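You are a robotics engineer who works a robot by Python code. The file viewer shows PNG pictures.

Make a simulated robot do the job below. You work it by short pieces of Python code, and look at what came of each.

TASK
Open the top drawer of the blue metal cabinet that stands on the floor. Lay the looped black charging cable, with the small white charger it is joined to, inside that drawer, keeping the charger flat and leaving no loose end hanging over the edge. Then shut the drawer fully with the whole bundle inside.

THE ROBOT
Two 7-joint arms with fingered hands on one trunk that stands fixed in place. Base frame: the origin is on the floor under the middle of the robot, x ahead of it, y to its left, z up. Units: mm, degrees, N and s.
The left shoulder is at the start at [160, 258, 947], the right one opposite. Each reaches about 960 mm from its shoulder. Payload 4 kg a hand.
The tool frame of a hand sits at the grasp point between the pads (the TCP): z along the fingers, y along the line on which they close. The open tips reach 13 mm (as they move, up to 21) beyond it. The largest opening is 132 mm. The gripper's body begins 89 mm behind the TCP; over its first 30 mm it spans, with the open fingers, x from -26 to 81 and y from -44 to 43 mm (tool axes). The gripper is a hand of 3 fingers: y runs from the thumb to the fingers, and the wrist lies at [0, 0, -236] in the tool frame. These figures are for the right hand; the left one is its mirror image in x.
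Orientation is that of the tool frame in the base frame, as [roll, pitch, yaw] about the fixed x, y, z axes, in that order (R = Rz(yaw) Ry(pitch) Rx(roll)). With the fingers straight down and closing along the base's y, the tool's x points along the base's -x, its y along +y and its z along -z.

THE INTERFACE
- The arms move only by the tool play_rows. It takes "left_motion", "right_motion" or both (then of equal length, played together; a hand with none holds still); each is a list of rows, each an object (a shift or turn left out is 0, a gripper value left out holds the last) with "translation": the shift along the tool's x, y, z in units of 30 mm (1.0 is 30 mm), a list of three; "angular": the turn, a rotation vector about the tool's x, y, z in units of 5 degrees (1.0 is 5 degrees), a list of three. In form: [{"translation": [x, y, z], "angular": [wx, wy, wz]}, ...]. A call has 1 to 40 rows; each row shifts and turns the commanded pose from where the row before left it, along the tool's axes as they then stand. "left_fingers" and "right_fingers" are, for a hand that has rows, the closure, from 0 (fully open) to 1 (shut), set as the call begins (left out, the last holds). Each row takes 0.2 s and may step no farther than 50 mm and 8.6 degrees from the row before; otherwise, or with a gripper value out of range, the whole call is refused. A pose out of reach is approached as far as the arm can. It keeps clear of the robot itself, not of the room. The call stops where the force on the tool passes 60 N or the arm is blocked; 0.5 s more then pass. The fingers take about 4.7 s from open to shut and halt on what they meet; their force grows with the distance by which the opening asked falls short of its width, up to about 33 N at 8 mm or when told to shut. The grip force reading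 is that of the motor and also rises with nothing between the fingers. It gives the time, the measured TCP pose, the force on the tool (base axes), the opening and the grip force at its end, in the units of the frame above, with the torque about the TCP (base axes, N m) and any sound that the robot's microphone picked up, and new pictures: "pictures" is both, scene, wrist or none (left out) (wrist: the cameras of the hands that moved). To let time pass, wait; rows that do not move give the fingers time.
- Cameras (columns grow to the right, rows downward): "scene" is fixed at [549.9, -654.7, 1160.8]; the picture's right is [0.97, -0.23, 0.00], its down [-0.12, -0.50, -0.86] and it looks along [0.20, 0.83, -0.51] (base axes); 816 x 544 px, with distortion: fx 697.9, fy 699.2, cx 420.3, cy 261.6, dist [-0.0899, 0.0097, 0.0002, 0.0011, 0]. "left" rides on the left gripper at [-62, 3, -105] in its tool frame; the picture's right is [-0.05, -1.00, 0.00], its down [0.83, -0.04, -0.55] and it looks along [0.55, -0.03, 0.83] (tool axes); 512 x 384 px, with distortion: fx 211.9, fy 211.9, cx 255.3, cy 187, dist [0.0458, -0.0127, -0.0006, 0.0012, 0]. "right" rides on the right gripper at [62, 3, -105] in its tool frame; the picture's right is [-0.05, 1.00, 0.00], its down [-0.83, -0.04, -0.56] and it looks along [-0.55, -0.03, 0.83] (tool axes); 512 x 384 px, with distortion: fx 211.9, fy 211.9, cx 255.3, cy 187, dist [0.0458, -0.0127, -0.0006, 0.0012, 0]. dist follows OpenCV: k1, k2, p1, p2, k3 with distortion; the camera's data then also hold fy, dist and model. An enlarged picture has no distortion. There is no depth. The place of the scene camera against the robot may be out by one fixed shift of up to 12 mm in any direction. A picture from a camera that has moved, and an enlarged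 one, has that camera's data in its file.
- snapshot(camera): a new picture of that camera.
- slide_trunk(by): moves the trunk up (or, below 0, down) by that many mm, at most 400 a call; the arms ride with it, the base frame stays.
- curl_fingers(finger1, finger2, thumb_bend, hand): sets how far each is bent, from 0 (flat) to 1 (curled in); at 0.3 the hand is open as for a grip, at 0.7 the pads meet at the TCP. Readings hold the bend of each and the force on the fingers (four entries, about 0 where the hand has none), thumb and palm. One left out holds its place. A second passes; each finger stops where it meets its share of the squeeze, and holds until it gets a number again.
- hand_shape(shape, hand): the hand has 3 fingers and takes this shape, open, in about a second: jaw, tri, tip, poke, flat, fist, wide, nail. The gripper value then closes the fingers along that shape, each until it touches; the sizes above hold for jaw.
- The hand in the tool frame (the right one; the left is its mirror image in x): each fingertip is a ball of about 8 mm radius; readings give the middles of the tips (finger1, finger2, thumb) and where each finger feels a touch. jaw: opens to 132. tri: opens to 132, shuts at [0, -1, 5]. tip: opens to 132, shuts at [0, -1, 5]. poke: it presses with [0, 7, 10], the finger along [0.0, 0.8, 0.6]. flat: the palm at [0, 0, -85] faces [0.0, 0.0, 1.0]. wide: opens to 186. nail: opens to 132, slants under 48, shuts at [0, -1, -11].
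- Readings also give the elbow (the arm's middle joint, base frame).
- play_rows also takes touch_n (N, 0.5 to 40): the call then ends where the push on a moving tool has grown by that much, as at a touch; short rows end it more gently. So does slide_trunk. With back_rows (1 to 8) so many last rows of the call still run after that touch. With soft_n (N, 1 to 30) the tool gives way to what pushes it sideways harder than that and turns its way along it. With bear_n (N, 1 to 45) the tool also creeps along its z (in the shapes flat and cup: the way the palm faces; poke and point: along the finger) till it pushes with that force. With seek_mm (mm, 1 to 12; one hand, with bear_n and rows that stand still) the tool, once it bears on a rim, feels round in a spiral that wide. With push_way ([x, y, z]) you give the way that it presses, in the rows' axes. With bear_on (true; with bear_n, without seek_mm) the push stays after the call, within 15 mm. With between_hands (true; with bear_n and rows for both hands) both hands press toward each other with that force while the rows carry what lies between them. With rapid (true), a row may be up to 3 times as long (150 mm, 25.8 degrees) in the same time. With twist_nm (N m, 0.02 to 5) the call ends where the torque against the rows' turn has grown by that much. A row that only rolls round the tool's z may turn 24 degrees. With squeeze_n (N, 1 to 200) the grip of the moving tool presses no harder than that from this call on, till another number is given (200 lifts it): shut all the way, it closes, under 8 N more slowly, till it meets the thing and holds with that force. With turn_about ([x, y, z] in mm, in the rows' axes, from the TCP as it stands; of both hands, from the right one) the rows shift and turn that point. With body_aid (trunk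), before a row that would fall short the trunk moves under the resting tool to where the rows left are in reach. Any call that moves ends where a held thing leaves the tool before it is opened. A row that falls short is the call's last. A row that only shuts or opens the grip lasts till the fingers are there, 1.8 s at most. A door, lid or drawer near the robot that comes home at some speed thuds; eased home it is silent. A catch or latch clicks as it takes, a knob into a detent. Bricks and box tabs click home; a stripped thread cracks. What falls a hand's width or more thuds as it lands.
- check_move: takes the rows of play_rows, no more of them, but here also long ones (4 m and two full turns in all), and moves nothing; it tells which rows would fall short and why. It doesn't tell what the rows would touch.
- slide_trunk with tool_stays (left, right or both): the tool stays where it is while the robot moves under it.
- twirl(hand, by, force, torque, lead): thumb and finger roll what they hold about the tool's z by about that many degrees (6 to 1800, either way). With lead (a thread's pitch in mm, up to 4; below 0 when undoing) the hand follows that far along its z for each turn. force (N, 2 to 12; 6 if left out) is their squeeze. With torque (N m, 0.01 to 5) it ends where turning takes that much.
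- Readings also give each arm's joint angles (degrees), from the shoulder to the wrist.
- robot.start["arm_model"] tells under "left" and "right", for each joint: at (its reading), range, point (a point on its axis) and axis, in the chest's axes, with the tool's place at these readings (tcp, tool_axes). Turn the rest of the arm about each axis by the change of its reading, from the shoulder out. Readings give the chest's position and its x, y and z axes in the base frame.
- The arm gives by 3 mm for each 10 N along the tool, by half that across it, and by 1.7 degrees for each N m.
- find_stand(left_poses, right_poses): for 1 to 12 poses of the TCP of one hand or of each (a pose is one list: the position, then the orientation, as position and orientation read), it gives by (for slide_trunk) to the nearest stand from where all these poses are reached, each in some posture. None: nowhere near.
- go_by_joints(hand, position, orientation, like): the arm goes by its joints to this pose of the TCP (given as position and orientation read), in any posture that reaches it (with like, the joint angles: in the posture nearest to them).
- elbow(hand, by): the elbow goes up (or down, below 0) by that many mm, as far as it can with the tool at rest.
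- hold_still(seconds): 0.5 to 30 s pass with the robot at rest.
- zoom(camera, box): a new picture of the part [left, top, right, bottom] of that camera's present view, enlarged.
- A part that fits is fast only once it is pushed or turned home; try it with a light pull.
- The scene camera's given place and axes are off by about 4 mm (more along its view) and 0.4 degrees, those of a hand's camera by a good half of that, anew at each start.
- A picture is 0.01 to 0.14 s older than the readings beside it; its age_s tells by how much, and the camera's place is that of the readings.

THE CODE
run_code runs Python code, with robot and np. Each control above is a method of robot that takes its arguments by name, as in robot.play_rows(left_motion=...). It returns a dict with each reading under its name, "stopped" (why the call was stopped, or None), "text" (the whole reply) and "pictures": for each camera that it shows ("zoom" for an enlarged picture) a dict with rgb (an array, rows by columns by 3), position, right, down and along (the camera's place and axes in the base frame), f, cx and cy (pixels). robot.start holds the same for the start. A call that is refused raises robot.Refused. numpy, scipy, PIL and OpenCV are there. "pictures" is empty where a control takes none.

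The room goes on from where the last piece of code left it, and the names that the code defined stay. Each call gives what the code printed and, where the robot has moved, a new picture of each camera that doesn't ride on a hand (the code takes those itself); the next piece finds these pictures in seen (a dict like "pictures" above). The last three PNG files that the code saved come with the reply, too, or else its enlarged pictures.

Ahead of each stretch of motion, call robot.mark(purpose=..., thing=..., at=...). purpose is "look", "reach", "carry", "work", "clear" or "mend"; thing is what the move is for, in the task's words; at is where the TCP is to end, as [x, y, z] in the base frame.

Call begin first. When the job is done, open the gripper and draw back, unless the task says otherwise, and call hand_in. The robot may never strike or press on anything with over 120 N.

Request:
begin()

```text
The code runs in /workdir/runs/start0.
clock: 0.0
left_position: [634.2, 287.1, 868.3]
left_orientation: [180.0, -0.1, 180.0]
left_ft_force: [-0.3, -1.0, -0.1]
left_torque: [0.02, 0.0, -0.06]
left_finger_gap: 131.6
left_gripper_force: 0.1
left_shape: jaw
left_bend: [0.3, 0.3, 0.3]
left_finger forces: [0.0, 0.0, 0.1, 0.0, 0.1, 0.0]
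left_fingertips: [[-12.5, 74.1, 5.2], [12.1, 74.0, 5.6], [-0.1, -75.3, 3.4]]
left_joint angles: [112.7, 55.8, -59.4, 113.7, 98.5, -115.3, 149.1]
left_elbow: [375.3, 521.8, 945.6]
right_position: [612.6, -153.9, 855.5]
right_orientation: [-179.9, -0.1, -179.8]
right_ft_force: [-0.6, -0.6, 1.0]
right_torque: [0.0, -0.02, 0.02]
right_finger_gap: 131.7
right_gripper_force: 0.1
right_shape: jaw
right_bend: [0.3, 0.3, 0.3]
right_finger forces: [0.1, 0.0, 0.1, 0.0, 0.1, 0.0]
right_fingertips: [[12.1, 74.7, 4.8], [-11.5, 74.1, 4.2], [-0.2, -74.9, 4.6]]
right_joint angles: [111.2, 40.5, -59.9, 116.8, 97.6, -115.3, -13.4]
right_elbow: [435.8, -461.0, 933.4]
trunk travel left (down, up): [-27.0, 434.0]
chest position: [130.0, 0.1, 963.7]
chest axes: [[0.8851, 0.0001, -0.4654], [-0.0004, 1.0, -0.0005], [0.4654, 0.0006, 0.8851]]
at 0 s; pictures: scene
```

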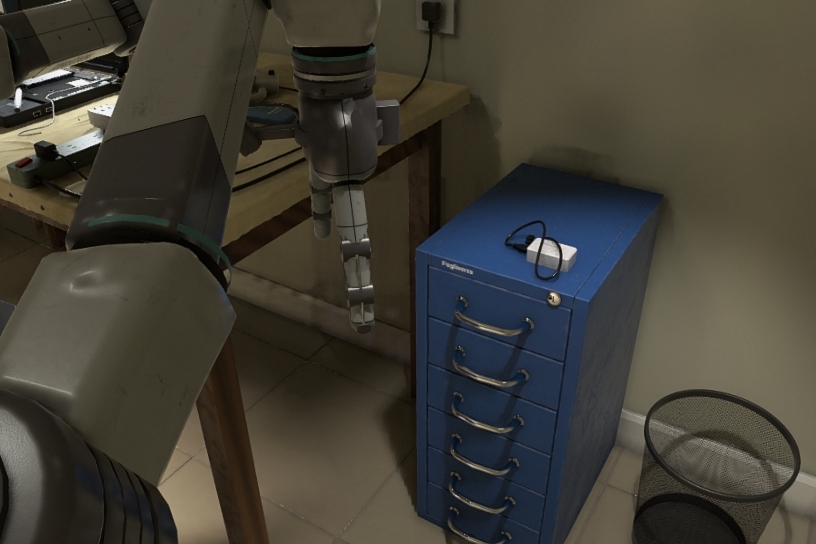

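```python
from PIL import Image
import cv2, json
def save(p,name,scale=1):
    im=Image.fromarray(p['rgb'])
    if scale!=1: im=im.resize((int(im.width*scale),int(im.height*scale)),Image.LANCZOS)
    im.save(name)
print(robot.start.keys())
print({k:(v if k!='rgb' else v.shape) for k,v in robot.start['pictures']['scene'].items()})
print(robot.start['arm_model'])
z=robot.zoom(camera='scene',box=[480,200,600,300])
print(z['text']);print(z['pictures'].keys())
print({k:(v if k!='rgb' else v.shape) for k,v in z['pictures']['zoom'].items()})
save(z['pictures']['zoom'],'z1.png')
r=robot.snapshot(camera='right'); l=robot.snapshot(camera='left')
save(r['pictures']['right'],'r.png',2);save(l['pictures']['left'],'l.png',2)
print({k:(v if k!='rgb' else v.shape) for k,v in r['pictures']['right'].items()})
```

```text
dict_keys(['stopped', 'text', 'clock', 'left_position', 'left_orientation', 'left_ft_force', 'left_torque', 'left_finger_gap', 'left_gripper_force', 'left_shape', 'left_bend', 'left_finger forces', 'left_fingertips', 'left_joint angles', 'left_elbow', 'right_position', 'right_orientation', 'right_ft_force', 'right_torque', 'right_finger_gap', 'right_gripper_force', 'right_shape', 'right_bend', 'right_finger forces', 'right_fingertips', 'right_joint angles', 'right_elbow', 'trunk travel left (down, up)', 'chest position', 'chest axes', 'pictures', 'arm_model'])
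{'position': array([ 549.9, -654.7, 1160.8]), 'right': array([ 0.9723, -0.2337,  0.    ]), 'down': array([-0.12  , -0.4993, -0.8581]), 'along': array([ 0.2005,  0.8343, -0.5135]), 'f': 697.9, 'cx': 420.3, 'cy': 261.6, 'fy': 699.2, 'dist': array([-0.0899,  0.0097,  0.0002,  0.0011,  0.    ]), 'model': 'radial', 'age_s': 0.103, 'rgb': (544, 816, 3)}
{'left': {'at': [112.66, 55.81, -59.4, 113.72, 98.5, -115.3, 149.07], 'range': [[-66.0, 170.0], [-23.0, 147.0], [-147.0, 147.0], [2.0, 144.0], [-164.0, 164.0], [-115.0, 115.0], [-172.0, 172.0]], 'point': [[33.2, 184.2, -1.2], [33.2, 257.7, -1.2], [85.8, 342.0, 21.3], [223.1, 523.4, 97.2], [268.8, 448.7, 184.0], [371.1, 285.8, 361.0], [397.0, 285.8, 312.5]], 'axis': [[0.0002, -1.0, -0.0004], [-0.3917, -0.0005, 0.9201], [-0.5169, -0.8272, -0.2205], [0.7246, -0.2856, -0.6272], [-0.2094, 0.7758, -0.5952], [-0.7565, -0.5143, -0.4041], [-0.4707, -0.0009, 0.8823]], 'slides': [False, False, False, False, False, False, False], 'tcp': [482.3, 286.0, 152.5], 'tool_axes': [[-0.8823, -0.0004, -0.4707], [-0.0008, 1.0, 0.0006], [0.4707, 0.0009, -0.8823]]}, 'right': {'at': [111.19, 40.55, -59.88, 116.79, 97.58, -115.33, -13.4], 'range': [[-66.0, 170.0], [-23.0, 147.0], [-147.0, 147.0], [2.0, 144.0], [-164.0, 164.0], [-115.0, 115.0], [-172.0, 172.0]], 'point': [[33.3, -185.1, -1.4], [33.3, -258.6, -1.4], [105.3, -324.9, 27.1], [284.0, -458.7, 114.7], [306.7, -362.9, 188.8], [358.3, -155.2, 339.1], [384.2, -155.2, 290.5]], 'axis': [[0.0002, -1.0, -0.0004], [0.3679, 0.0005, -0.9299], [0.7067, -0.6501, 0.2793], [-0.6215, -0.3818, 0.6841], [-0.0168, 0.8795, 0.4756], [0.8584, -0.2312, 0.458], [0.4706, -0.0003, -0.8823]], 'slides': [False, False, False, False, False, False, False], 'tcp': [469.5, -155.3, 130.5], 'tool_axes': [[-0.8823, -0.0006, -0.4706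], [-0.0004, 1.0, -0.0006], [0.4706, -0.0003, -0.8823]]}}
5.40 times; it has an f, cx and cy of its own
dict_keys(['zoom'])
{'position': array([ 549.9, -654.7, 1160.8]), 'right': array([ 0.9723, -0.2337,  0.    ]), 'down': array([-0.12  , -0.4993, -0.8581]), 'along': array([ 0.2005,  0.8343, -0.5135]), 'f': 3766.2, 'cx': -240.8, 'cy': 333.9, 'age_s': 0.103, 'rgb': (542, 816, 3)}
{'position': array([ 553.2, -151.8,  959.2]), 'right': array([ 0.0505,  0.9987, -0.0011]), 'down': array([ 0.8316, -0.0414,  0.5537]), 'along': array([ 0.553 , -0.0289, -0.8327]), 'f': 211.9, 'cx': 255.3, 'cy': 187.0, 'fy': 211.9, 'dist': array([ 0.0458, -0.0127, -0.0006,  0.0012,  0.    ]), 'model': 'radial', 'age_s': 0.035, 'rgb': (384, 512, 3)}
at 0 s; pictures: z1.png, r.png, l.png
```

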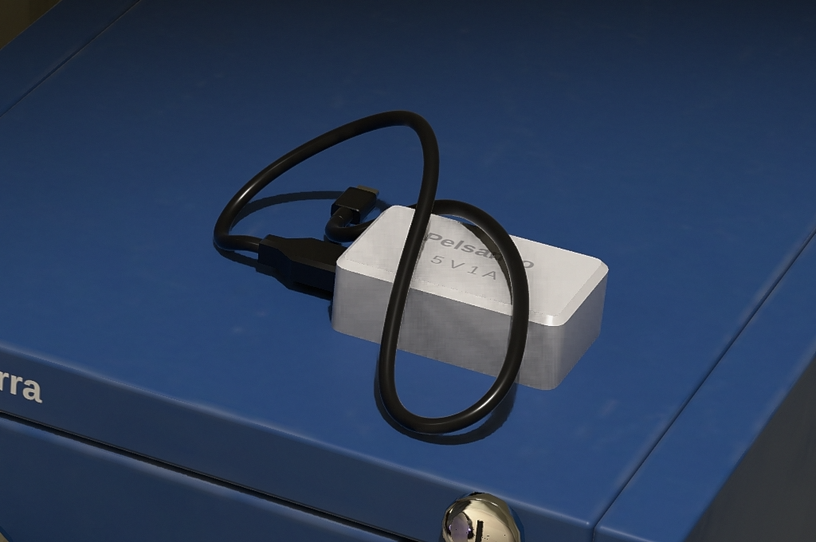

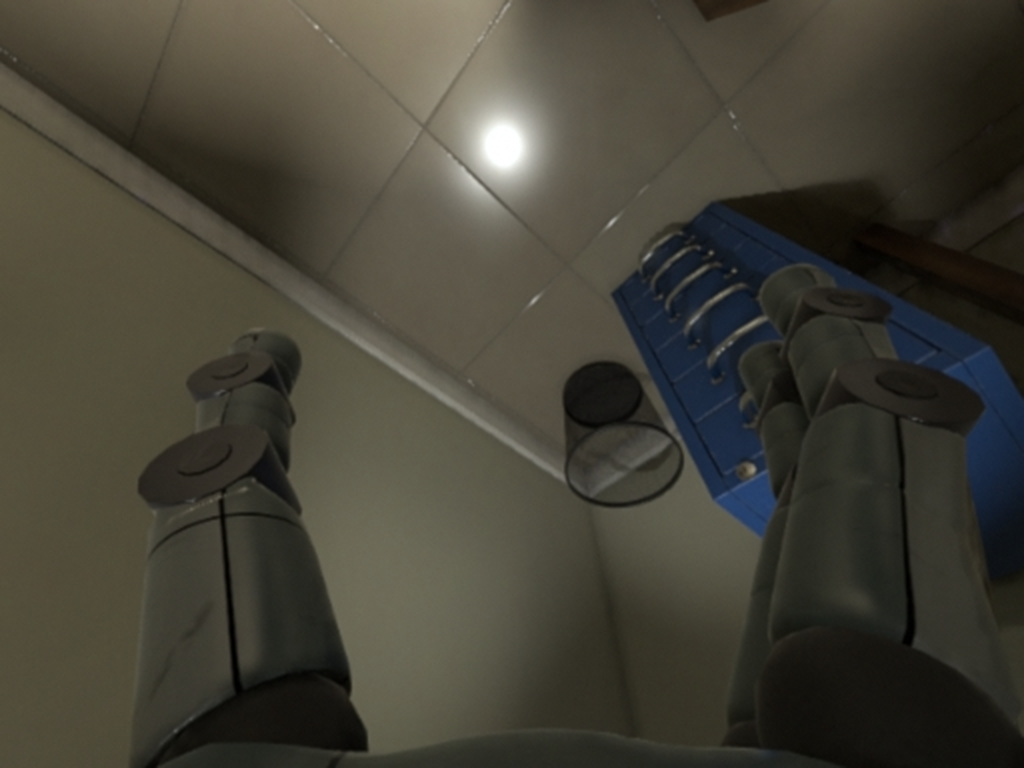

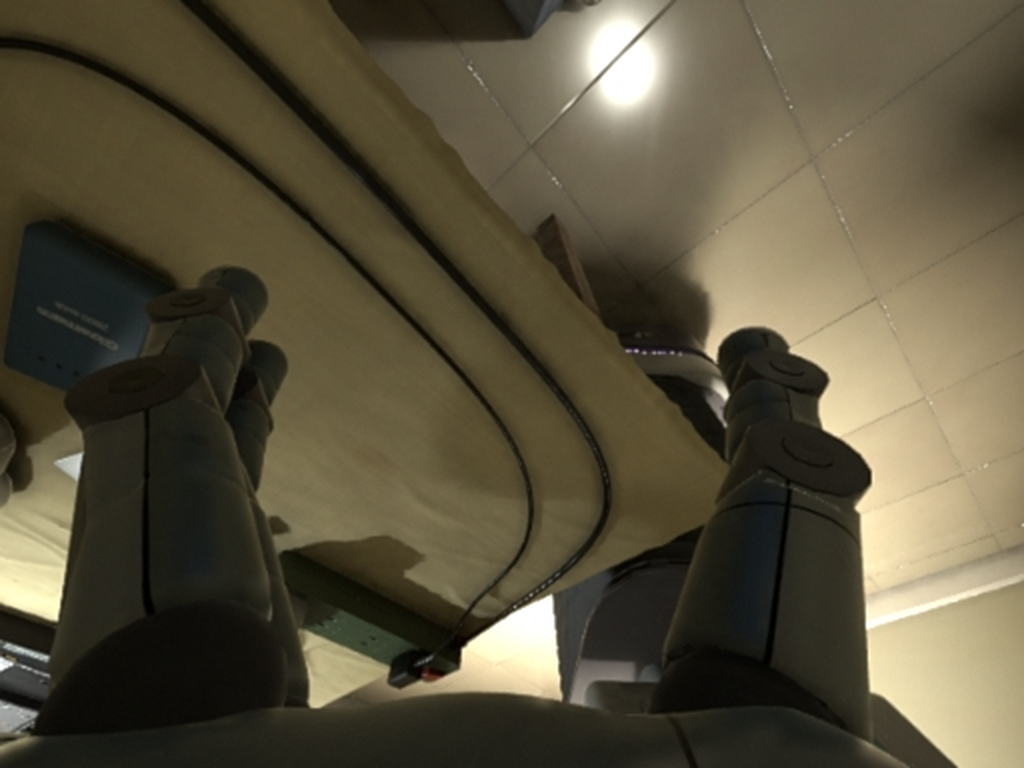

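```python
from scipy.spatial.transform import Rotation as Rot
def ray(p,u,v):
    fx=p['f']; fy=p.get('fy',fx)
    K=np.array([[fx,0,p['cx']],[0,fy,p['cy']],[0,0,1.]])
    d=np.array(p.get('dist',np.zeros(5)),float)
    xy=cv2.undistortPointsIter(np.array([[[u,v]]],float),K,d,None,None,(cv2.TERM_CRITERIA_COUNT|cv2.TERM_CRITERIA_EPS,100,1e-9))[0,0]
    w=xy[0]*np.array(p['right'])+xy[1]*np.array(p['down'])+np.array(p['along'])
    return np.array(p['position'],float),w/np.linalg.norm(w)
def atz(p,u,v,z):
    o,w=ray(p,u,v); return o+w*(z-o[2])/w[2]
def atplane(p,u,v,P0,n):
    o,w=ray(p,u,v); return o+w*((np.array(P0)-o)@n)/(w@n)
def tri(*rs):
    A=np.zeros((3,3));b=np.zeros(3)
    for o,w in rs:
        M=np.eye(3)-np.outer(w,w);A+=M;b+=M@o
    X=np.linalg.solve(A,b)
    return X,[round(float(np.linalg.norm((np.eye(3)-np.outer(w,w))@(X-o))),1) for o,w in rs]
def proj(p,X):
    X=np.atleast_2d(np.array(X,float))-np.array(p['position'])
    c=np.stack([X@p['right'],X@p['down'],X@p['along']],1)
    fx=p['f']; fy=p.get('fy',fx)
    K=np.array([[fx,0,p['cx']],[0,fy,p['cy']],[0,0,1.]])
    return cv2.projectPoints(c,np.zeros(3),np.zeros(3),K,np.array(p.get('dist',np.zeros(5)),float))[0][:,0]
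np.set_printoptions(precision=1,suppress=True)
S0=robot.start['pictures']['scene']; R0=r['pictures']['right']; L0=l['pictures']['left']; Z1=z['pictures']['zoom']
print('FLbottom',atz(S0,416,513,0),atz(R0,714/2,202/2,0),'FRbottom',atz(R0,612/2,293/2,0))
print('FLtop',tri(ray(S0,416,248),ray(R0,990/2,347/2)))
print('FRtop',tri(ray(S0,588,301),ray(R0,714/2,498/2)))
print('lock',tri(ray(S0,553,299),ray(R0,746/2,470/2)))
Z2=robot.zoom(camera='scene',box=[400,230,610,370])['pictures']['zoom'];save(Z2,'z2.png')
Z3=robot.zoom(camera='right',box=[290,90,510,290])['pictures']['zoom'];save(Z3,'z3.png')
Z4=robot.zoom(camera='scene',box=[390,140,690,340])['pictures']['zoom'];save(Z4,'z4.png')
```

```text
FLbottom [761.7 265.    0. ] [776.3 265.3   0. ] FRbottom [969.2  69.7   0. ]
FLtop (array([759.3, 241.2, 635.8]), [1.6, 1.6])
FRtop (array([960.4,  63.3, 623. ]), [0.5, 0.5])
lock (array([922.5,  92.9, 614.6]), [2.0, 2.0])
at 0 s; pictures: z2.png, z3.png, z4.png
```

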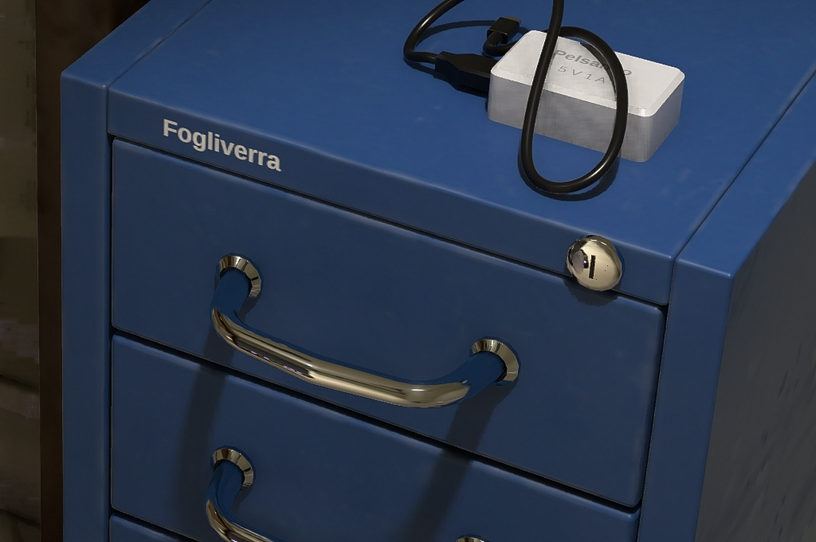

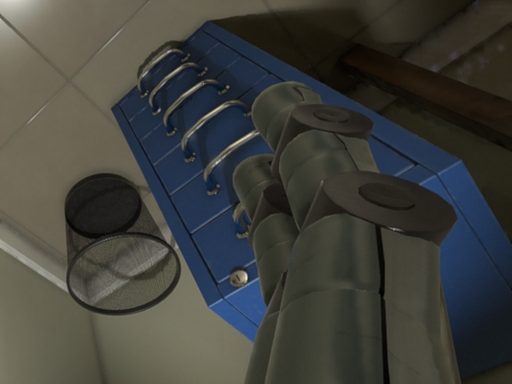

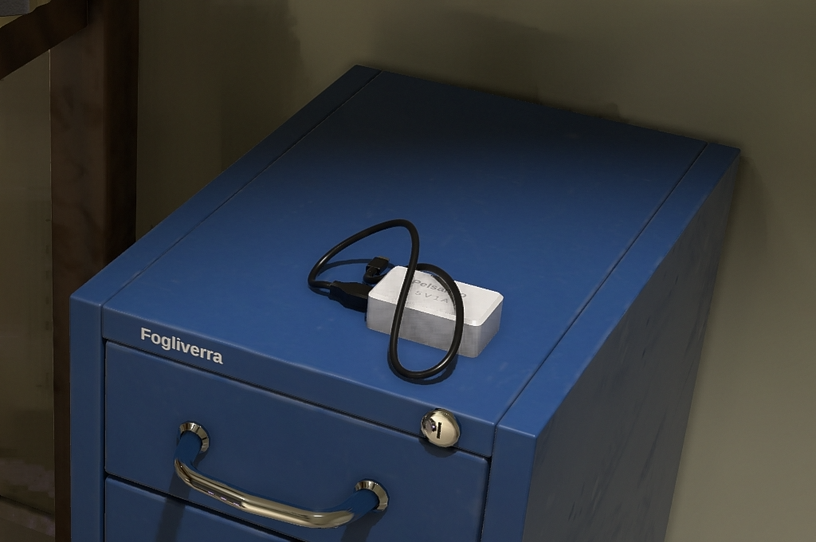

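```python
from scipy.optimize import least_squares
def frame(q):
    x,y,th=q[:3]
    a=np.array([np.cos(th),np.sin(th),0]) # into the cabinet
    b=np.array([np.sin(th),-np.cos(th),0]) # to the right
    return np.array([x,y,0]),a,b
obs=[(Z4,(70,294),(0,0,1),1),(Z4,(537,437),(1,0,1),1),(Z4,(741,149),(1,1,1),1),(Z4,(358,65),(0,1,1),1),(S0,(416,513),(0,0,0),1),
(Z3,(209,21),(0,0,0),0),(Z3,(111,107),(1,0,0),0),(Z3,(209,307),(1,0,1),0),(Z3,(462,161),(0,0,1),0)]
def res(q):
    O,a,b=frame(q);W,D,H=q[3:6];sh=q[6:9];out=[]
    for p,uv,(i,j,k),sc in obs:
        X=O+b*W*i+a*D*j+np.array([0,0,H*k])
        o,w=ray(p,*uv);o=o+sh*sc
        out+=list(np.cross(w,X-o)/np.linalg.norm(X-o)/0.004)
    return np.r_[out,sh/7]
s=least_squares(res,[760,250,.8,280,400,630,0,0,0]);q=s.x;print(q,np.degrees(q[2]),s.fun)
O,a,b=frame(q);H=q[5]
def cab(X): return np.array([(X-O)@b,(X-O)@a,X[2]])
def shifted(p): 
    p=dict(p);p['position']=p['position']+q[6:9];return p
Z2s=shifted(Z2);Z1s=shifted(Z1)
for n,uv in dict(hl=(238,277),hr=(495,362),dTL=(113,140),dTR=(663,308),dBL=(111,326),dBR=(640,510),lock=(595,263)).items():
    X=atplane(Z2s,*uv,O,a);print(n,X,cab(X))
for n,uv in dict(cFL=(333,331),cFR=(553,392),cBR=(601,332),loopfront=(440,432)).items():
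    X=atz(Z1s,*uv,H);print(n,X,cab(X))
for h in (20,24,28):
  for n,uv in dict(cFL=(335,264),cFR=(558,328),cBR=(609,266),cBL=(392,204)).items():
    X=atz(Z1s,*uv,H+h);print(h,n,X,cab(X))
```

```text
[771.5 265.    0.8 280.  402.  619.    6.2   0.1  -0.2] 44.9591574632792 [-0.2 -0.2 -0.4  0.2  0.1  0.3 -0.1  0.1  0.   0.  -0.  -0.1  0.  -0.5
 -0.4 -0.4  0.6  0.2  0.  -0.5 -0.1 -0.1  0.1 -0.   0.3  0.   0.2  0.9
  0.  -0. ]
hl [829.4 207.  547.9] [ 82.   -0.  547.9]
hr [909.2 127.1 548.4] [194.9  -0.  548.4]
dTL [787.4 249.1 594. ] [ 22.6  -0.  594. ]
dTR [953.4  82.8 596.5] [257.5   0.  596.5]
dBL [787.2 249.3 501.6] [ 22.3  -0.  501.6]
dBR [954.6  81.6 502.8] [259.2  -0.  502.8]
lock [933.9 102.4 606.7] [229.9   0.  606.7]
cFL [924.4 189.2 619. ] [161.7  54.6 619. ]
cFR [971.  144.6 619. ] [226.2  56.1 619. ]
cBR [997.2 171.2 619. ] [225.9  93.4 619. ]
loopfront [933.2 132.8 619. ] [207.9  21.  619. ]
20 cFL [924.4 192.2 639. ] [159.6  56.8 639. ]
20 cFR [970.5 145.4 639. ] [225.3  56.3 639. ]
20 cBR [998.1 173.3 639. ] [225.   95.6 639. ]
20 cBL [952.7 220.9 639. ] [159.3  97.1 639. ]
24 cFL [921.6 185.7 643. ] [162.2  50.2 643. ]
24 cFR [967.3 139.2 643. ] [227.4  49.7 643. ]
24 cBR [994.7 167.  643. ] [227.1  88.7 643. ]
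24 cBL [949.7 214.2 643. ] [162.   90.2 643. ]
28 cFL [918.8 179.2 647. ] [164.8  43.6 647. ]
28 cFR [964.1 133.1 647. ] [229.5  43.1 647. ]
28 cBR [991.3 160.6 647. ] [229.2  81.8 647. ]
28 cBL [946.7 207.4 647. ] [164.6  83.3 647. ]
at 0 s; pictures: none, as the robot has not moved
```

```python
S0s=shifted(S0)
Z5=robot.zoom(camera='scene',box=[200,30,500,280])['pictures']['zoom'];save(Z5,'z5.png')
for zt in (700,720,740,760):
    print(zt,'scene',[cab(atz(S0s,*uv,zt)) for uv in [(469,88),(400,127),(240,218)]],'left',[cab(atz(L0,u/2,v/2,zt)) for u,v in [(330,0),(540,250),(725,460),(700,525),(560,590)]])
def ori(zdir,ydir):
    zdir=np.array(zdir,float);zdir/=np.linalg.norm(zdir);y=np.array(ydir,float);y-=zdir*(y@zdir);y/=np.linalg.norm(y)
    return np.stack([np.cross(y,zdir),y,zdir],1)
def rpy(R): return list(Rot.from_matrix(R).as_euler('xyz',degrees=True))
up=np.array([0,0,1.])
def W(bb,aa,zz): return O+b*bb+a*aa+up*zz
def pose(P,R): return [float(v) for v in list(P)+rpy(R)]
for tb in (0,15,25,35,45):
  for ta in (0,10,20,30):
    zd=-up+b*np.tan(np.radians(tb))+a*np.tan(np.radians(ta))
    o=[]
    for sg in (1,-1):
        rr=robot.find_stand(left_poses=[pose(W(193,75,632),ori(zd,sg*a))])
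        o.append(rr.get('by',rr['text']))
    print(tb,ta,o)
print(rr)
```

```text
700 scene [array([-203.5,  548.7,  700. ]), array([-197.5,  258.4,  700. ]), array([-190.3, -178. ,  700. ])] left [array([-114.2,   48.4,  700. ]), array([-115. , -110.5,  700. ]), array([-113.9, -363.8,  700. ]), array([-174.2, -430.7,  700. ]), array([-352.2, -431.2,  700. ])]
720 scene [array([-173.,  490.,  720.]), array([-167.3,  212.4,  720. ]), array([-160.4, -205.1,  720. ])] left [array([-111. ,   42.4,  720. ]), array([-111.8, -104.9,  720. ]), array([-110.7, -339.6,  720. ]), array([-166.7, -401.7,  720. ]), array([-331.6, -402.1,  720. ])]
740 scene [array([-142.5,  431.3,  740. ]), array([-137.1,  166.3,  740. ]), array([-130.5, -232.2,  740. ])] left [array([-107.8,   36.4,  740. ]), array([-108.6,  -99.2,  740. ]), array([-107.6, -315.5,  740. ]), array([-159.1, -372.6,  740. ]), array([-311., -373.,  740.])]
760 scene [array([-112. ,  372.7,  760. ]), array([-106.8,  120.2,  760. ]), array([-100.6, -259.3,  760. ])] left [array([-104.7,   30.4,  760. ]), array([-105.4,  -93.6,  760. ]), array([-104.5, -291.3,  760. ]), array([-151.6, -343.5,  760. ]), array([-290.5, -343.9,  760. ])]
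0 0 [None, None]
0 10 [None, None]
0 20 [None, None]
0 30 [None, None]
15 0 [None, None]
15 10 [None, None]
15 20 [None, None]
15 30 [None, None]
25 0 [None, None]
25 10 [None, None]
25 20 [None, None]
25 30 [0.0, 0.0]
35 0 [None, None]
35 10 [None, None]
35 20 [0.0, 0.0]
35 30 [0.0, 0.0]
45 0 [None, None]
45 10 [0.0, 0.0]
45 20 [0.0, 0.0]
45 30 [0.0, 0.0]
{'stopped': None, 'text': 'by: 0.0', 'by': 0.0, 'pictures': {}}
at 0 s; pictures: scene, z5.png
```

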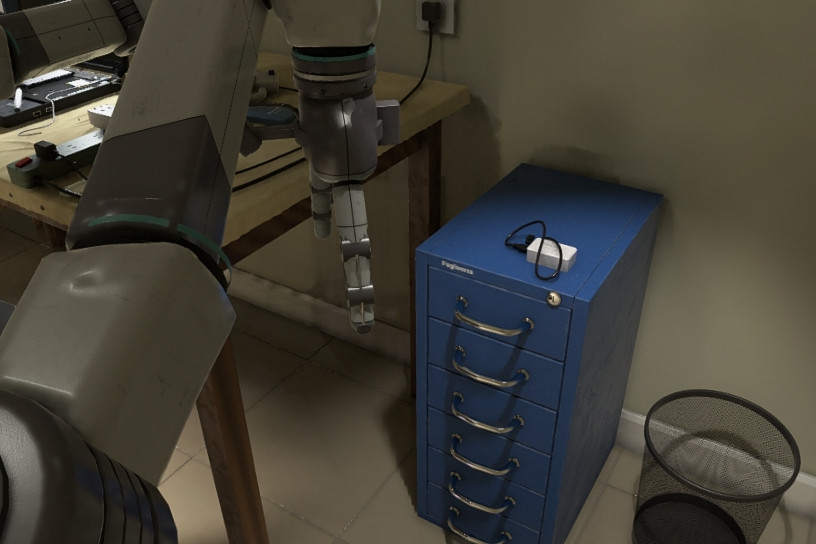

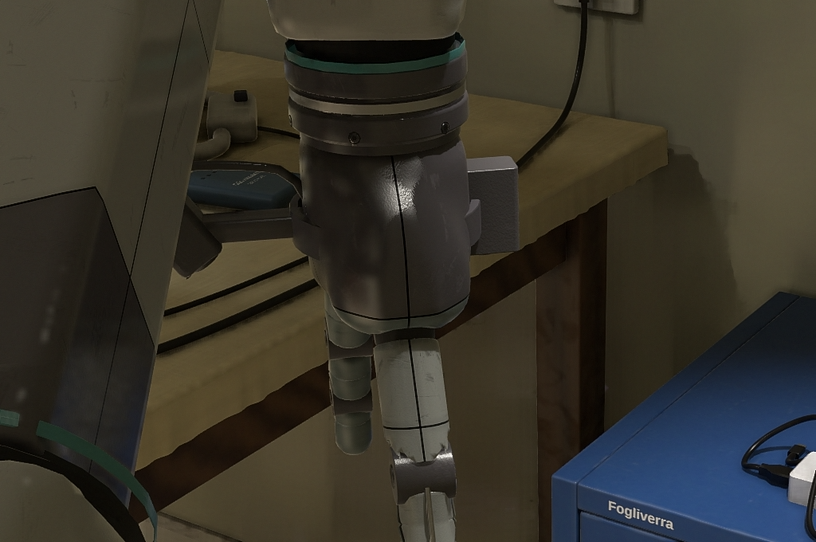

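```python
for uv in [(320,372),(260,348),(400,394),(222,318),(465,385)]:
    print(cab(atz(Z2s,*uv,548.2)))
def Lori(tilt,yaw):
    # hand leans along horizontal dir d = b turned by yaw toward a
    d=b*np.cos(np.radians(yaw))+a*np.sin(np.radians(yaw)); y=np.cross(up,d)
    return ori(-up*np.cos(np.radians(tilt))+d*np.sin(np.radians(tilt)),y)
for yaw in (0,10,20,30,40):
    o=[]
    for t in range(26,54,2):
        rr=robot.find_stand(left_poses=[pose(W(188,75,636),Lori(t,yaw))]);o.append((t,rr['by']))
    print(yaw,[x for x in o if x[1] is not None][:4])
def Rori(t): return ori(a*np.cos(np.radians(t))-up*np.sin(np.radians(t)),up)
for t in (0,10,15,20,25,30,40):
    print(t,robot.find_stand(right_poses=[pose(W(140,aa,548),Rori(t)) for aa in (-25,-150,-320)])['by'])
Z6=robot.zoom(camera='scene',box=[495,210,590,290])['pictures']['zoom']
im=(255*(Z6['rgb']/255.)**0.55).astype(np.uint8);Image.fromarray(im).resize((im.shape[1]*2,im.shape[0]*2),Image.LANCZOS).save('z6.png')
```

```text
[140.1 -40.9 548.2]
[113.  -39.1 548.2]
[172.5 -37.6 548.2]
[ 90.6 -29.1 548.2]
[191.1 -19.5 548.2]
0 [(52, 0.0)]
10 [(40, 0.0), (42, 0.0), (44, 0.0), (46, 0.0)]
20 [(34, 0.0), (36, 0.0), (38, 0.0), (40, 0.0)]
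30 [(32, 0.0), (34, 0.0), (36, 0.0), (38, 0.0)]
40 [(32, 0.0), (34, 0.0), (36, 0.0), (38, 0.0)]
0 None
10 0.0
15 0.0
20 0.0
25 0.0
30 0.0
40 0.0
at 0 s; pictures: scene, z6.png
```

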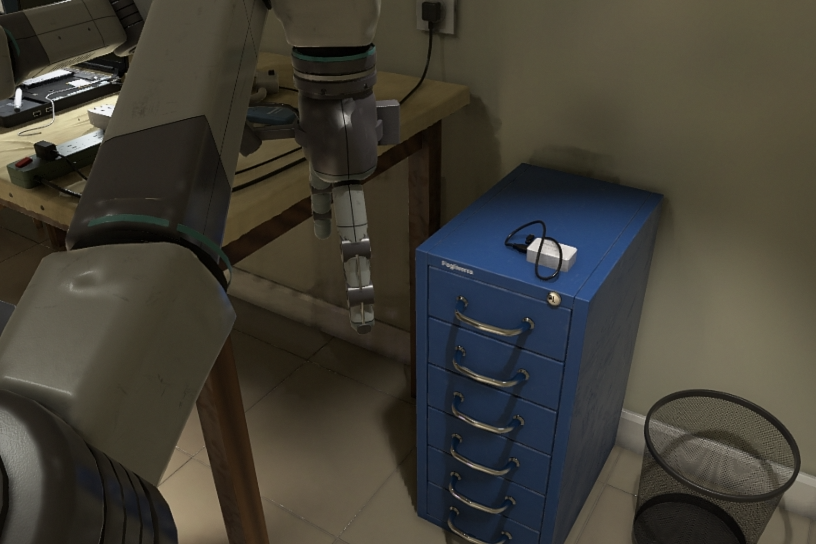

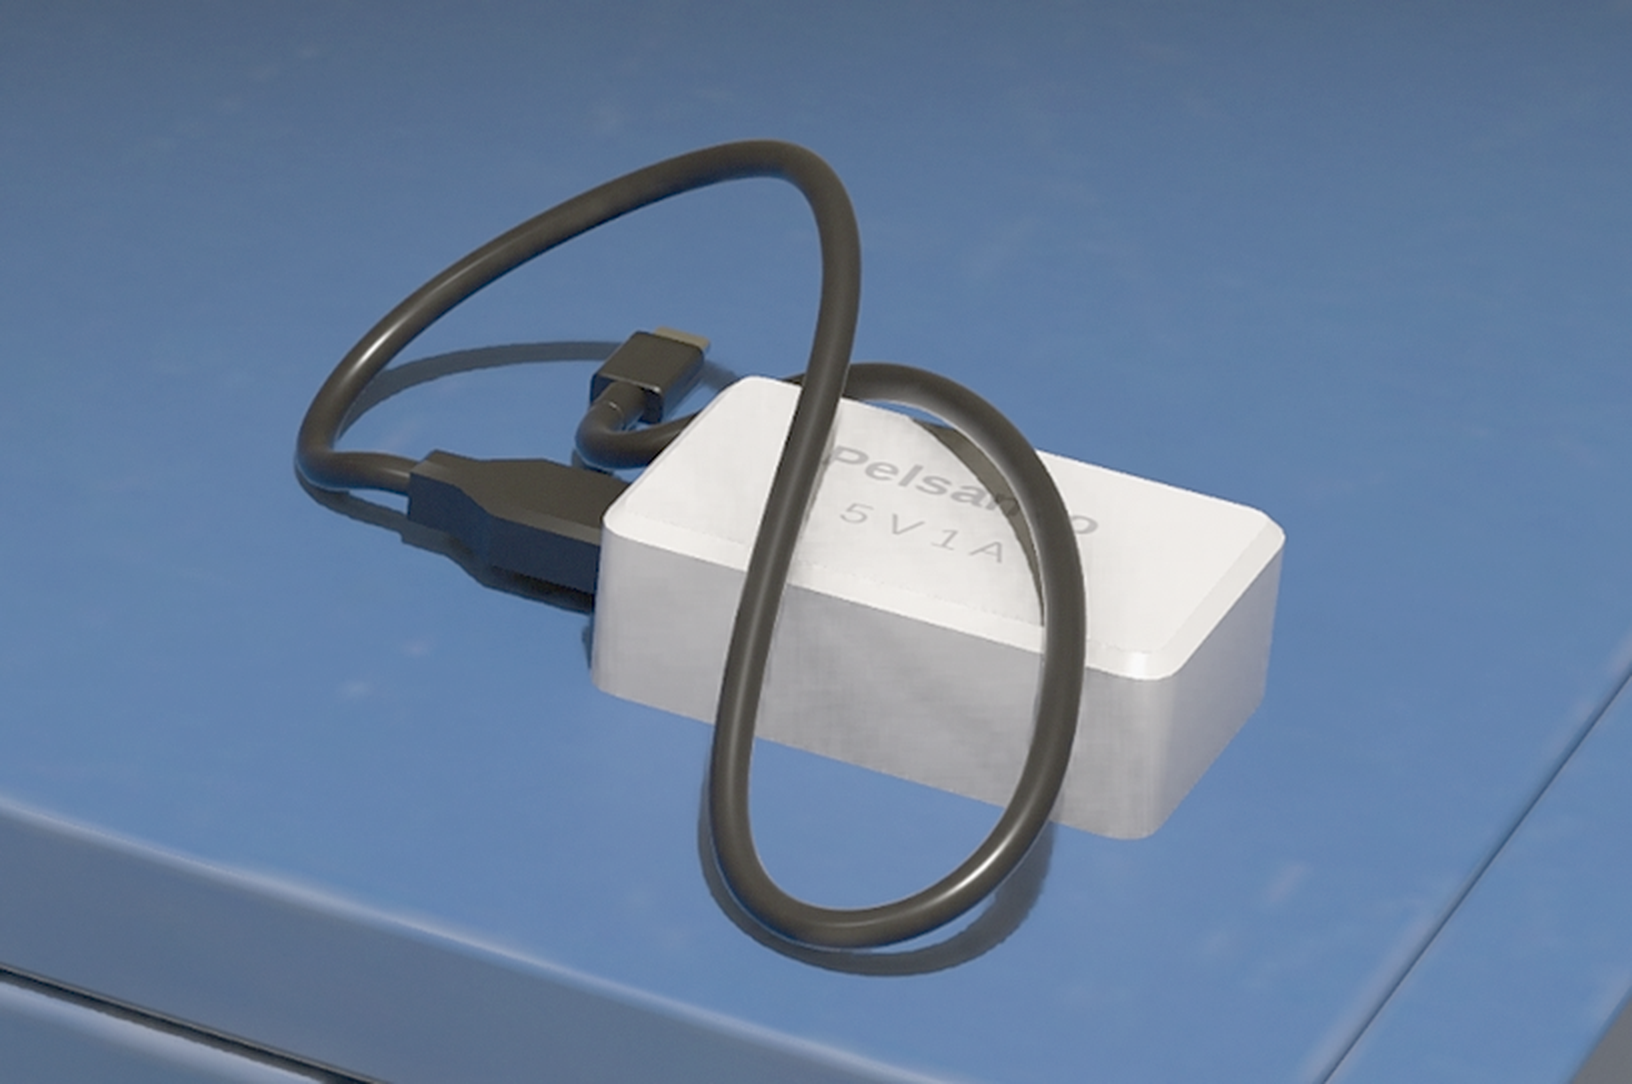

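```python
from scipy.spatial.transform import Slerp
st=dict(robot.start)
def cur(h): return np.array(st[h+'_position'],float),Rot.from_euler('xyz',st[h+'_orientation'],degrees=True).as_matrix()
def path(P0,R0_,wps,step=30,ang=6,ease=False):
    out=[]
    for wp in wps:
        P1,R1=wp[:2]
        rv=Rot.from_matrix(R0_.T@R1).as_rotvec()
        n=wp[2] if len(wp)>2 else max(1,int(np.ceil(max(np.linalg.norm(P1-P0)/step,np.degrees(np.linalg.norm(rv))/ang))))
        for i in range(1,n+1):
            t=i/n
            if ease: t=0.5*t+0.5*(3*t*t-2*t**3)
            out.append((P0+(P1-P0)*t,R0_@Rot.from_rotvec(rv*t).as_matrix()))
        P0,R0_=P1,R1
    return out
def torows(P,R,ps):
    rows=[]
    for P1,R1 in ps:
        rows.append({'translation':[float(v) for v in R.T@(P1-P)/30],'angular':[float(v) for v in Rot.from_matrix(R.T@R1).as_rotvec(degrees=True)/5]})
        P,R=P1,R1
    return rows
def rows(h,wps,**k):
    P,R=cur(h);return torows(P,R,path(P,R,wps,**k))
def upd(r,hs=('left','right')):
    st.update({k:v for k,v in r.items() if k!='pictures'})
    print('stopped:',r['stopped'],'clock',r.get('clock'),'chest',r.get('chest position'))
    for h in hs:
        print(h,'cab',cab(cur(h)[0]),{k[len(h)+1:]:v for k,v in r.items() if k.startswith(h)})
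    print({k:v for k,v in r.items() if not k.startswith(('left','right','chest')) and k not in('text','pictures','stopped','clock')})
    return r
Pp=W(140,-100,570)
rw=rows('right',[(Pp,Rori(20),18)],ease=True)
ck=robot.check_move(right_motion=rw);print(ck['text'])
print(robot.check_move(right_motion=rows('right',[(Pp,Rori(20),8),(W(140,-32,545),Rori(20),3),(W(140,-320,545),Rori(20),10)]))['text'])
```

```text
every row is in reach
right fingertips at the last pose, as now bent (base frame): [[813.0, 123.0, 640.0], [830.0, 106.0, 640.0], [785.0, 78.0, 500.0]]
every row is in reach
right fingertips at the last pose, as now bent (base frame): [[656.0, -32.0, 614.0], [673.0, -49.0, 614.0], [628.0, -77.0, 474.0]]
at 0 s; pictures: scene
```

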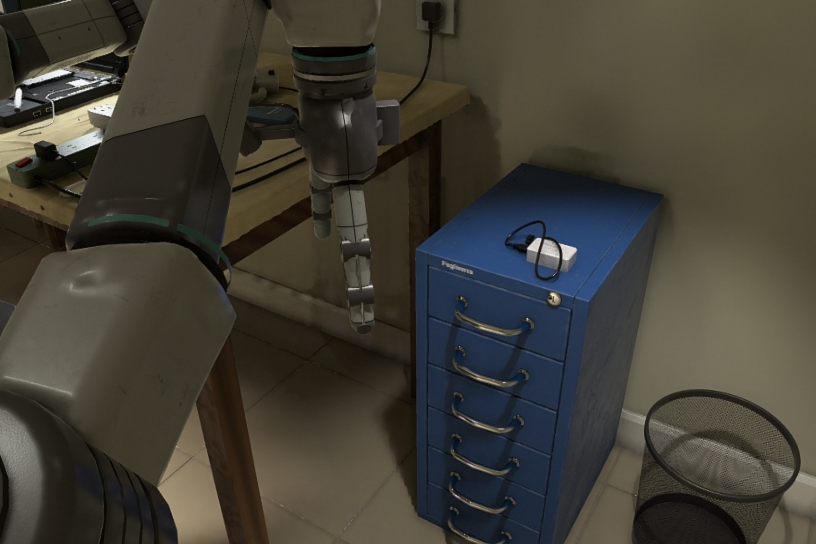

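```python
robot.mark(purpose='reach',thing='top drawer handle',at=[float(v) for v in W(140,-34,546)])
r1=upd(robot.play_rows(right_motion=rw,right_fingers=0.72,pictures='both'),('right',))
R1=r1['pictures']['right'];save(R1,'r.png',2)
Z7=robot.zoom(camera='scene',box=[400,230,610,370])['pictures']['zoom'];save(Z7,'z.png')
```

```text
stopped: None clock 4.9 chest [130.9, 0.7, 964.2]
right cab [ 142.8 -101.2  572.3] {'position': [800.8, 92.5, 572.3], 'orientation': [109.8, -0.1, 134.8], 'ft_force': [0.0, 0.3, -0.1], 'torque': [0.02, -0.03, 0.01], 'finger_gap': 35.9, 'gripper_force': 0.0, 'shape': 'jaw', 'bend': [0.59, 0.59, 0.59], 'finger forces': [0.1, 0.1, 0.0, 0.0, 0.0, 0.1], 'fingertips': [[12.5, 25.9, 4.8], [-12.4, 26.6, 5.1], [-0.5, -26.8, 3.9]], 'joint angles': [58.4, 13.2, -58.5, 81.8, 11.7, -19.9, 22.3], 'elbow': [349.3, -307.4, 667.1], "joints allow a turn about the tool's z of": [120.0, -350.0]}
{'trunk travel left (down, up)': [-27.0, 434.0]}
at 5 s; pictures: scene, r.png, z.png
```

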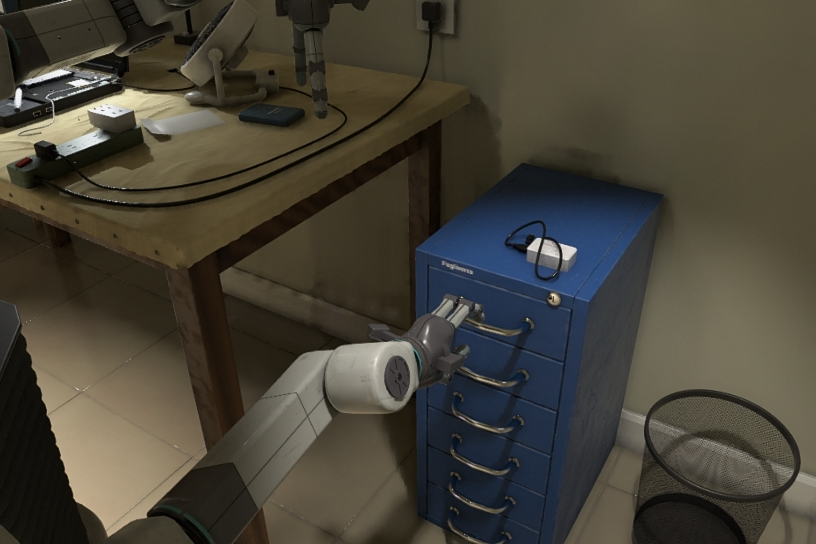

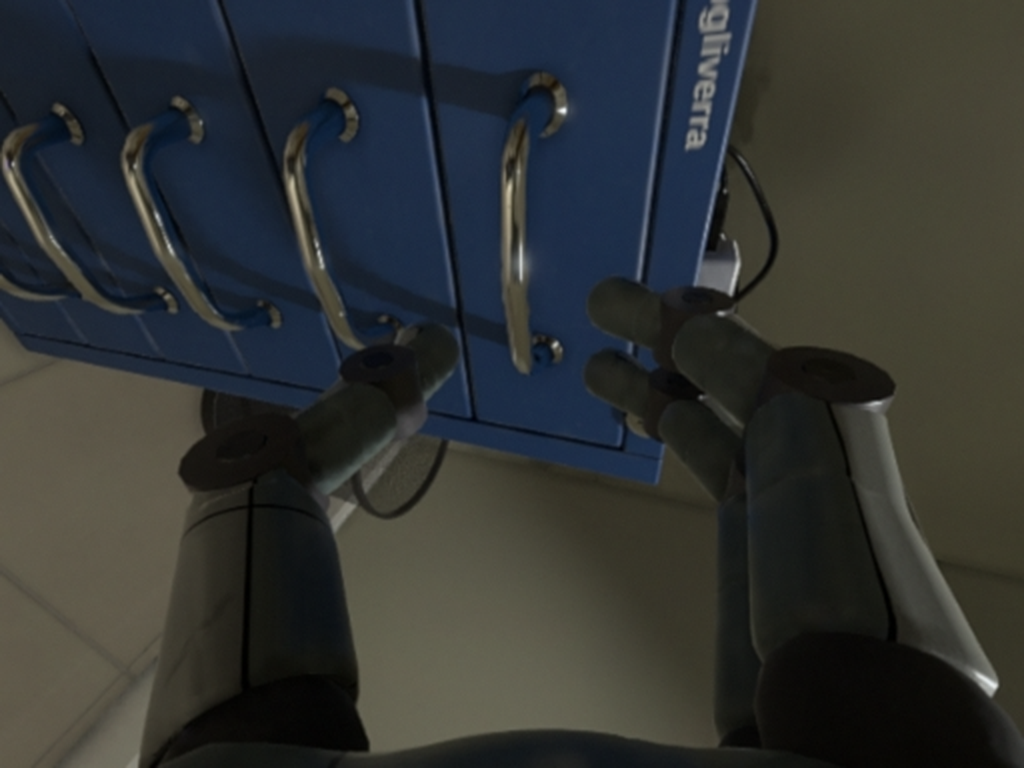

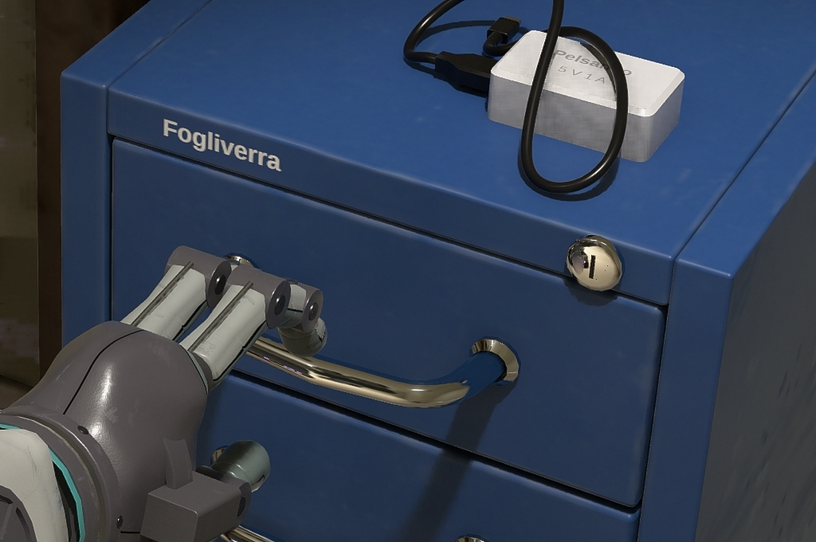

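```python
for n,u1,u2 in [('hl',(238,277),(542,104)),('hr',(495,362),(547,350)),('dBR',(640,510),(474,418)),('dTR',(663,308),(622,447)),('FRtop',(735,280),(659,484))]:
    X,e=tri(ray(Z2s,*u1),ray(R1,u2[0]/2,u2[1]/2));print(n,cab(X),e)
print(proj(R1,[W(140,-41,548),W(113,-39,548),W(172,-38,548)])*2)
P,R=cur('right')
print(proj(shifted(Z7),[P+R@np.array(t) for t in st['right_fingertips']]))
Z8=robot.zoom(camera='right',box=[320,60,440,160])['pictures']['zoom']
im=(255*(Z8['rgb']/255.)**0.6).astype(np.uint8);Image.fromarray(im).resize((im.shape[1]*2,im.shape[0]*2),Image.LANCZOS).save('z8.png')
for aa in (60,75,90,105): print(cab(atplane(R1,775/2,238/2,W(0,aa,0),a)))
print('charger top',cab(atplane(R1,738/2,260/2,W(0,55,0),a)))
```

```text
hl [ 87.7 -10.7 555.8] [0.3, 0.3]
hr [197.8  -8.2 555.6] [0.8, 0.8]
dBR [260.2  -3.1 504.8] [0.4, 0.4]
dTR [258.9  -4.9 600.1] [0.2, 0.2]
FRtop [283.2  -5.2 622.7] [1.3, 1.3]
[[503.9 265.5]
 [501.1 192.1]
 [510.7 332.3]]
[[243.1 324.6]
 [304.6 343.7]
 [245.3 470.7]]
[154.7  60.  658.7]
[159.   75.  661.5]
[163.3  90.  664.4]
[167.7 105.  667.2]
charger top [165.2  55.  643.9]
at 5 s; pictures: z8.png
```

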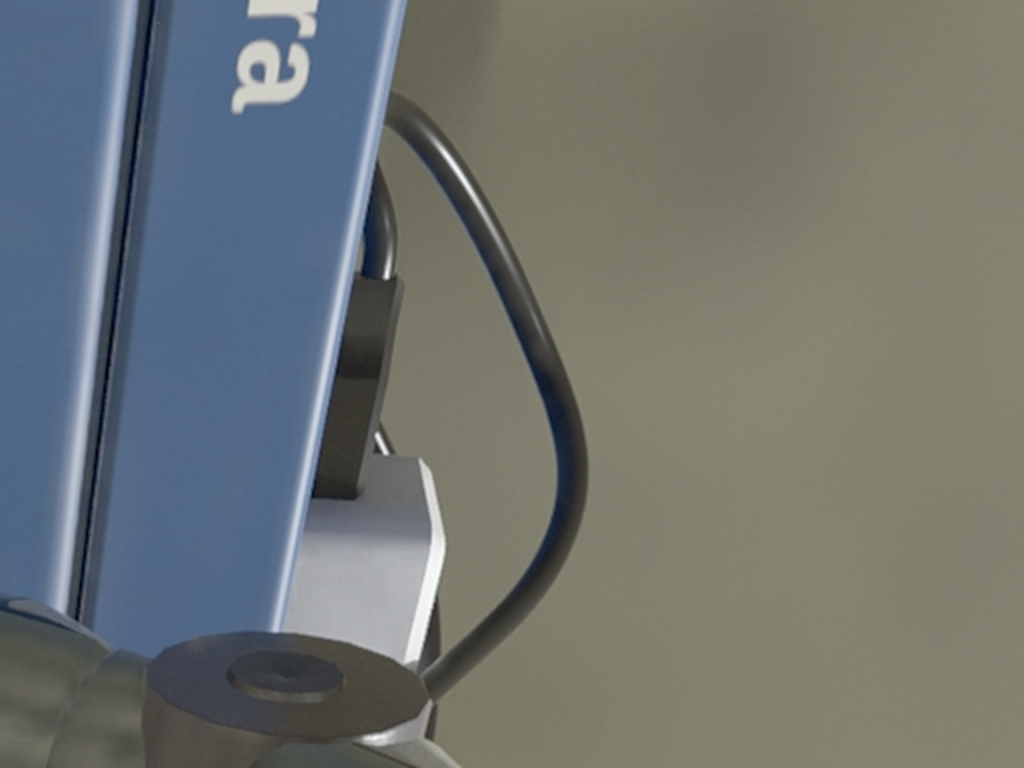

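```python
def toolR(d,h): return Rot.from_euler('xyz',d[h+'_orientation'],degrees=True).as_matrix()
TR0=toolR(robot.start,'right');TR1=toolR(r1,'right')
tips1=[np.array(r1['right_position'])+TR1@np.array(t) for t in r1['right_fingertips']]
names=['x','y','th','W','D','H','hb','hz','ha','db','dzt','dzb','da']
q0=np.r_[771.5,265,np.radians(45),280,402,619,56,550,-3,21,596,502,0,np.zeros(18)]
def corr(ry,kind,T,q):
    o,w=ry
    if kind=='s': return o+q[13:16],Rot.from_rotvec(np.radians(q[16:19])).apply(w)
    i=19 if kind=='r' else 25
    return o+T@q[i:i+3],Rot.from_rotvec(T@np.radians(q[i+3:i+6])).apply(w)
def pts(q):
    O,a,b=frame(q);Wd,D,H,hb,hz,ha,db,dzt,dzb,da=q[3:13]
    f=lambda bb,aa,zz:O+b*bb+a*aa+up*zz
    return dict(FLt=f(0,0,H),FRt=f(Wd,0,H),BRt=f(Wd,D,H),BLt=f(0,D,H),FLb=f(0,0,0),FRb=f(Wd,0,0),hl=f(Wd/2-hb,ha,hz),hr=f(Wd/2+hb,ha,hz),
      dTL=f(db,da,dzt),dTR=f(Wd-db,da,dzt),dBL=f(db,da,dzb),dBR=f(Wd-db,da,dzb),t1=tips1[1],t2=tips1[2],t0=tips1[0],**extra)
extra={}
OB=[(Z4,(70,294),'FLt','s',None),(Z4,(537,437),'FRt','s',None),(Z4,(741,149),'BRt','s',None),(Z4,(358,65),'BLt','s',None),(S0,(416,513),'FLb','s',None),
(Z2,(238,277),'hl','s',None),(Z2,(495,362),'hr','s',None),(Z2,(113,140),'dTL','s',None),(Z2,(663,308),'dTR','s',None),(Z2,(111,326),'dBL','s',None),(Z2,(640,510),'dBR','s',None),
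(Z7,(307,335),'t1','s',None),(Z7,(249,463),'t2','s',None),
(Z3,(209,21),'FLb','r',TR0),(Z3,(111,107),'FRb','r',TR0),(Z3,(209,307),'FRt','r',TR0),(Z3,(462,161),'FLt','r',TR0),
(R1,(271,52),'hl','r',TR1),(R1,(273.5,175),'hr','r',TR1),(R1,(237,209),'dBR','r',TR1),(R1,(311,223.5),'dTR','r',TR1),(R1,(329.5,242),'FRt','r',TR1)]
def res2(q):
    Pt=pts(q);out=[]
    for p,uv,n,k,T in OB:
        o,w=corr(ray(p,*uv),k,T,q);d=np.linalg.norm(Pt[n]-o)
        out+=list(np.cross(w,Pt[n]-o)/np.hypot(0.8,d*(0.0007 if k=='s' else 0.002)))
    return np.r_[out,q[13:16]/6,q[16:19]/.3,q[19:22]/1.5,q[22:25]/.2,q[25:28]/1.5,q[28:31]/.2,(q[8]+2)/1.5,q[12]/1.5]
s=least_squares(res2,q0);Q=s.x;print(dict(zip(names,Q.round(2))),np.degrees(Q[2]),Q[13:].round(2).tolist(),np.abs(s.fun).max())
O,a,b=frame(Q);H=Q[5]
def cray(p,u,v,k='s',T=None): return corr(ray(p,u,v),k,T,Q)
def onz(ry,z): o,w=ry;return o+w*(z-o[2])/w[2]
def ona(ry,aa): o,w=ry;return o+w*((W(0,aa,0)-o)@a)/(w@a)
for uv in [(320,372),(260,348),(400,394)]: print(cab(onz(cray(Z2,*uv),Q[7])))
for uv in [(514,190),(514,260),(518,330)]: print(cab(ona(cray(R1,uv[0]/2,uv[1]/2,'r',TR1),-42)))
```

```text
{'x': np.float64(768.88), 'y': np.float64(259.68), 'th': np.float64(0.79), 'W': np.float64(280.25), 'D': np.float64(403.0), 'H': np.float64(619.86), 'hb': np.float64(55.44), 'hz': np.float64(551.88), 'ha': np.float64(-2.74), 'db': np.float64(22.95), 'dzt': np.float64(596.33), 'dzb': np.float64(502.11), 'da': np.float64(0.67)} 45.01321008092946 [0.72, -1.0, -1.44, -0.05, -0.17, -0.16, 0.62, -2.85, -0.34, 0.15, 0.09, 0.02, 0.0, 0.0, 0.0, 0.0, 0.0, 0.0] 1.897038764501942
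[141.7 -44.1 551.9]
[114.8 -42.3 551.9]
[173.7 -40.8 551.9]
[107.9 -42.  552.7]
[132.7 -42.  551.4]
[162.9 -42.  551.6]
at 5 s; pictures: none, as the robot has not moved
```

```python
Pg=W(140,-37.5,550)
robot.mark(purpose='reach',thing='top drawer handle',at=[float(v) for v in Pg])
r2=upd(robot.play_rows(right_motion=rows('right',[(Pg,Rori(20),6)],ease=True)),('right',))
Z=[{'translation':[0,0,0],'angular':[0,0,0]}]
if r2['stopped'] is None:
    r3=upd(robot.play_rows(right_motion=Z,right_fingers=1.0,pictures='wrist'),('right',))
    save(r3['pictures']['right'],'r.png',2)
```

```text
stopped: None clock 6.5 chest [131.2, 0.9, 964.1]
right cab [139.4 -35.6 549.9] {'position': [842.3, 135.9, 549.9], 'orientation': [110.0, 0.3, 135.0], 'ft_force': [0.3, 0.3, -1.1], 'torque': [-0.03, -0.01, -0.01], 'finger_gap': 35.9, 'gripper_force': 0.2, 'shape': 'jaw', 'bend': [0.59, 0.59, 0.59], 'finger forces': [0.0, 0.1, 0.0, 0.1, 0.1, 0.0], 'fingertips': [[12.5, 25.9, 4.8], [-12.4, 26.6, 5.1], [-0.5, -26.8, 3.9]], 'joint angles': [65.1, 3.5, -61.0, 63.5, 15.6, -13.4, 19.4], 'elbow': [379.4, -250.9, 688.0], "joints allow a turn about the tool's z of": [110.0, -290.0]}
{'trunk travel left (down, up)': [-27.0, 434.0]}
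stopped: None clock 8.4 chest [132.9, 2.0, 962.4]
right cab [139.9 -34.6 546. ] {'position': [843.4, 136.3, 546.0], 'orientation': [110.2, 0.0, 135.0], 'ft_force': [4.0, 4.2, -0.1], 'mean force': [0.73, 0.51, -0.06], 'torque': [0.03, -0.02, 0.05], 'finger_gap': 0.0, 'gripper_force': 32.9, 'shape': 'jaw', 'bend': [0.73, 0.73, 0.73], 'finger forces': [9.5, 9.5, 0.0, 0.0, 19.8, 0.1], 'fingertips': [[11.8, 1.7, 3.7], [-11.9, 2.5, 2.5], [-0.2, -4.1, 0.8]], 'touch': [[10.0, 3.6, -2.6], [-9.9, 2.9, -3.7], [0.2, -2.7, -4.8]], 'joint angles': [65.2, 3.2, -61.0, 63.0, 15.6, -13.3, 19.4], 'elbow': [381.7, -249.8, 685.8], "joints allow a turn about the tool's z of": [110.0, -290.0]}
{'trunk travel left (down, up)': [-27.0, 434.0]}
at 8 s; pictures: scene, r.png
```

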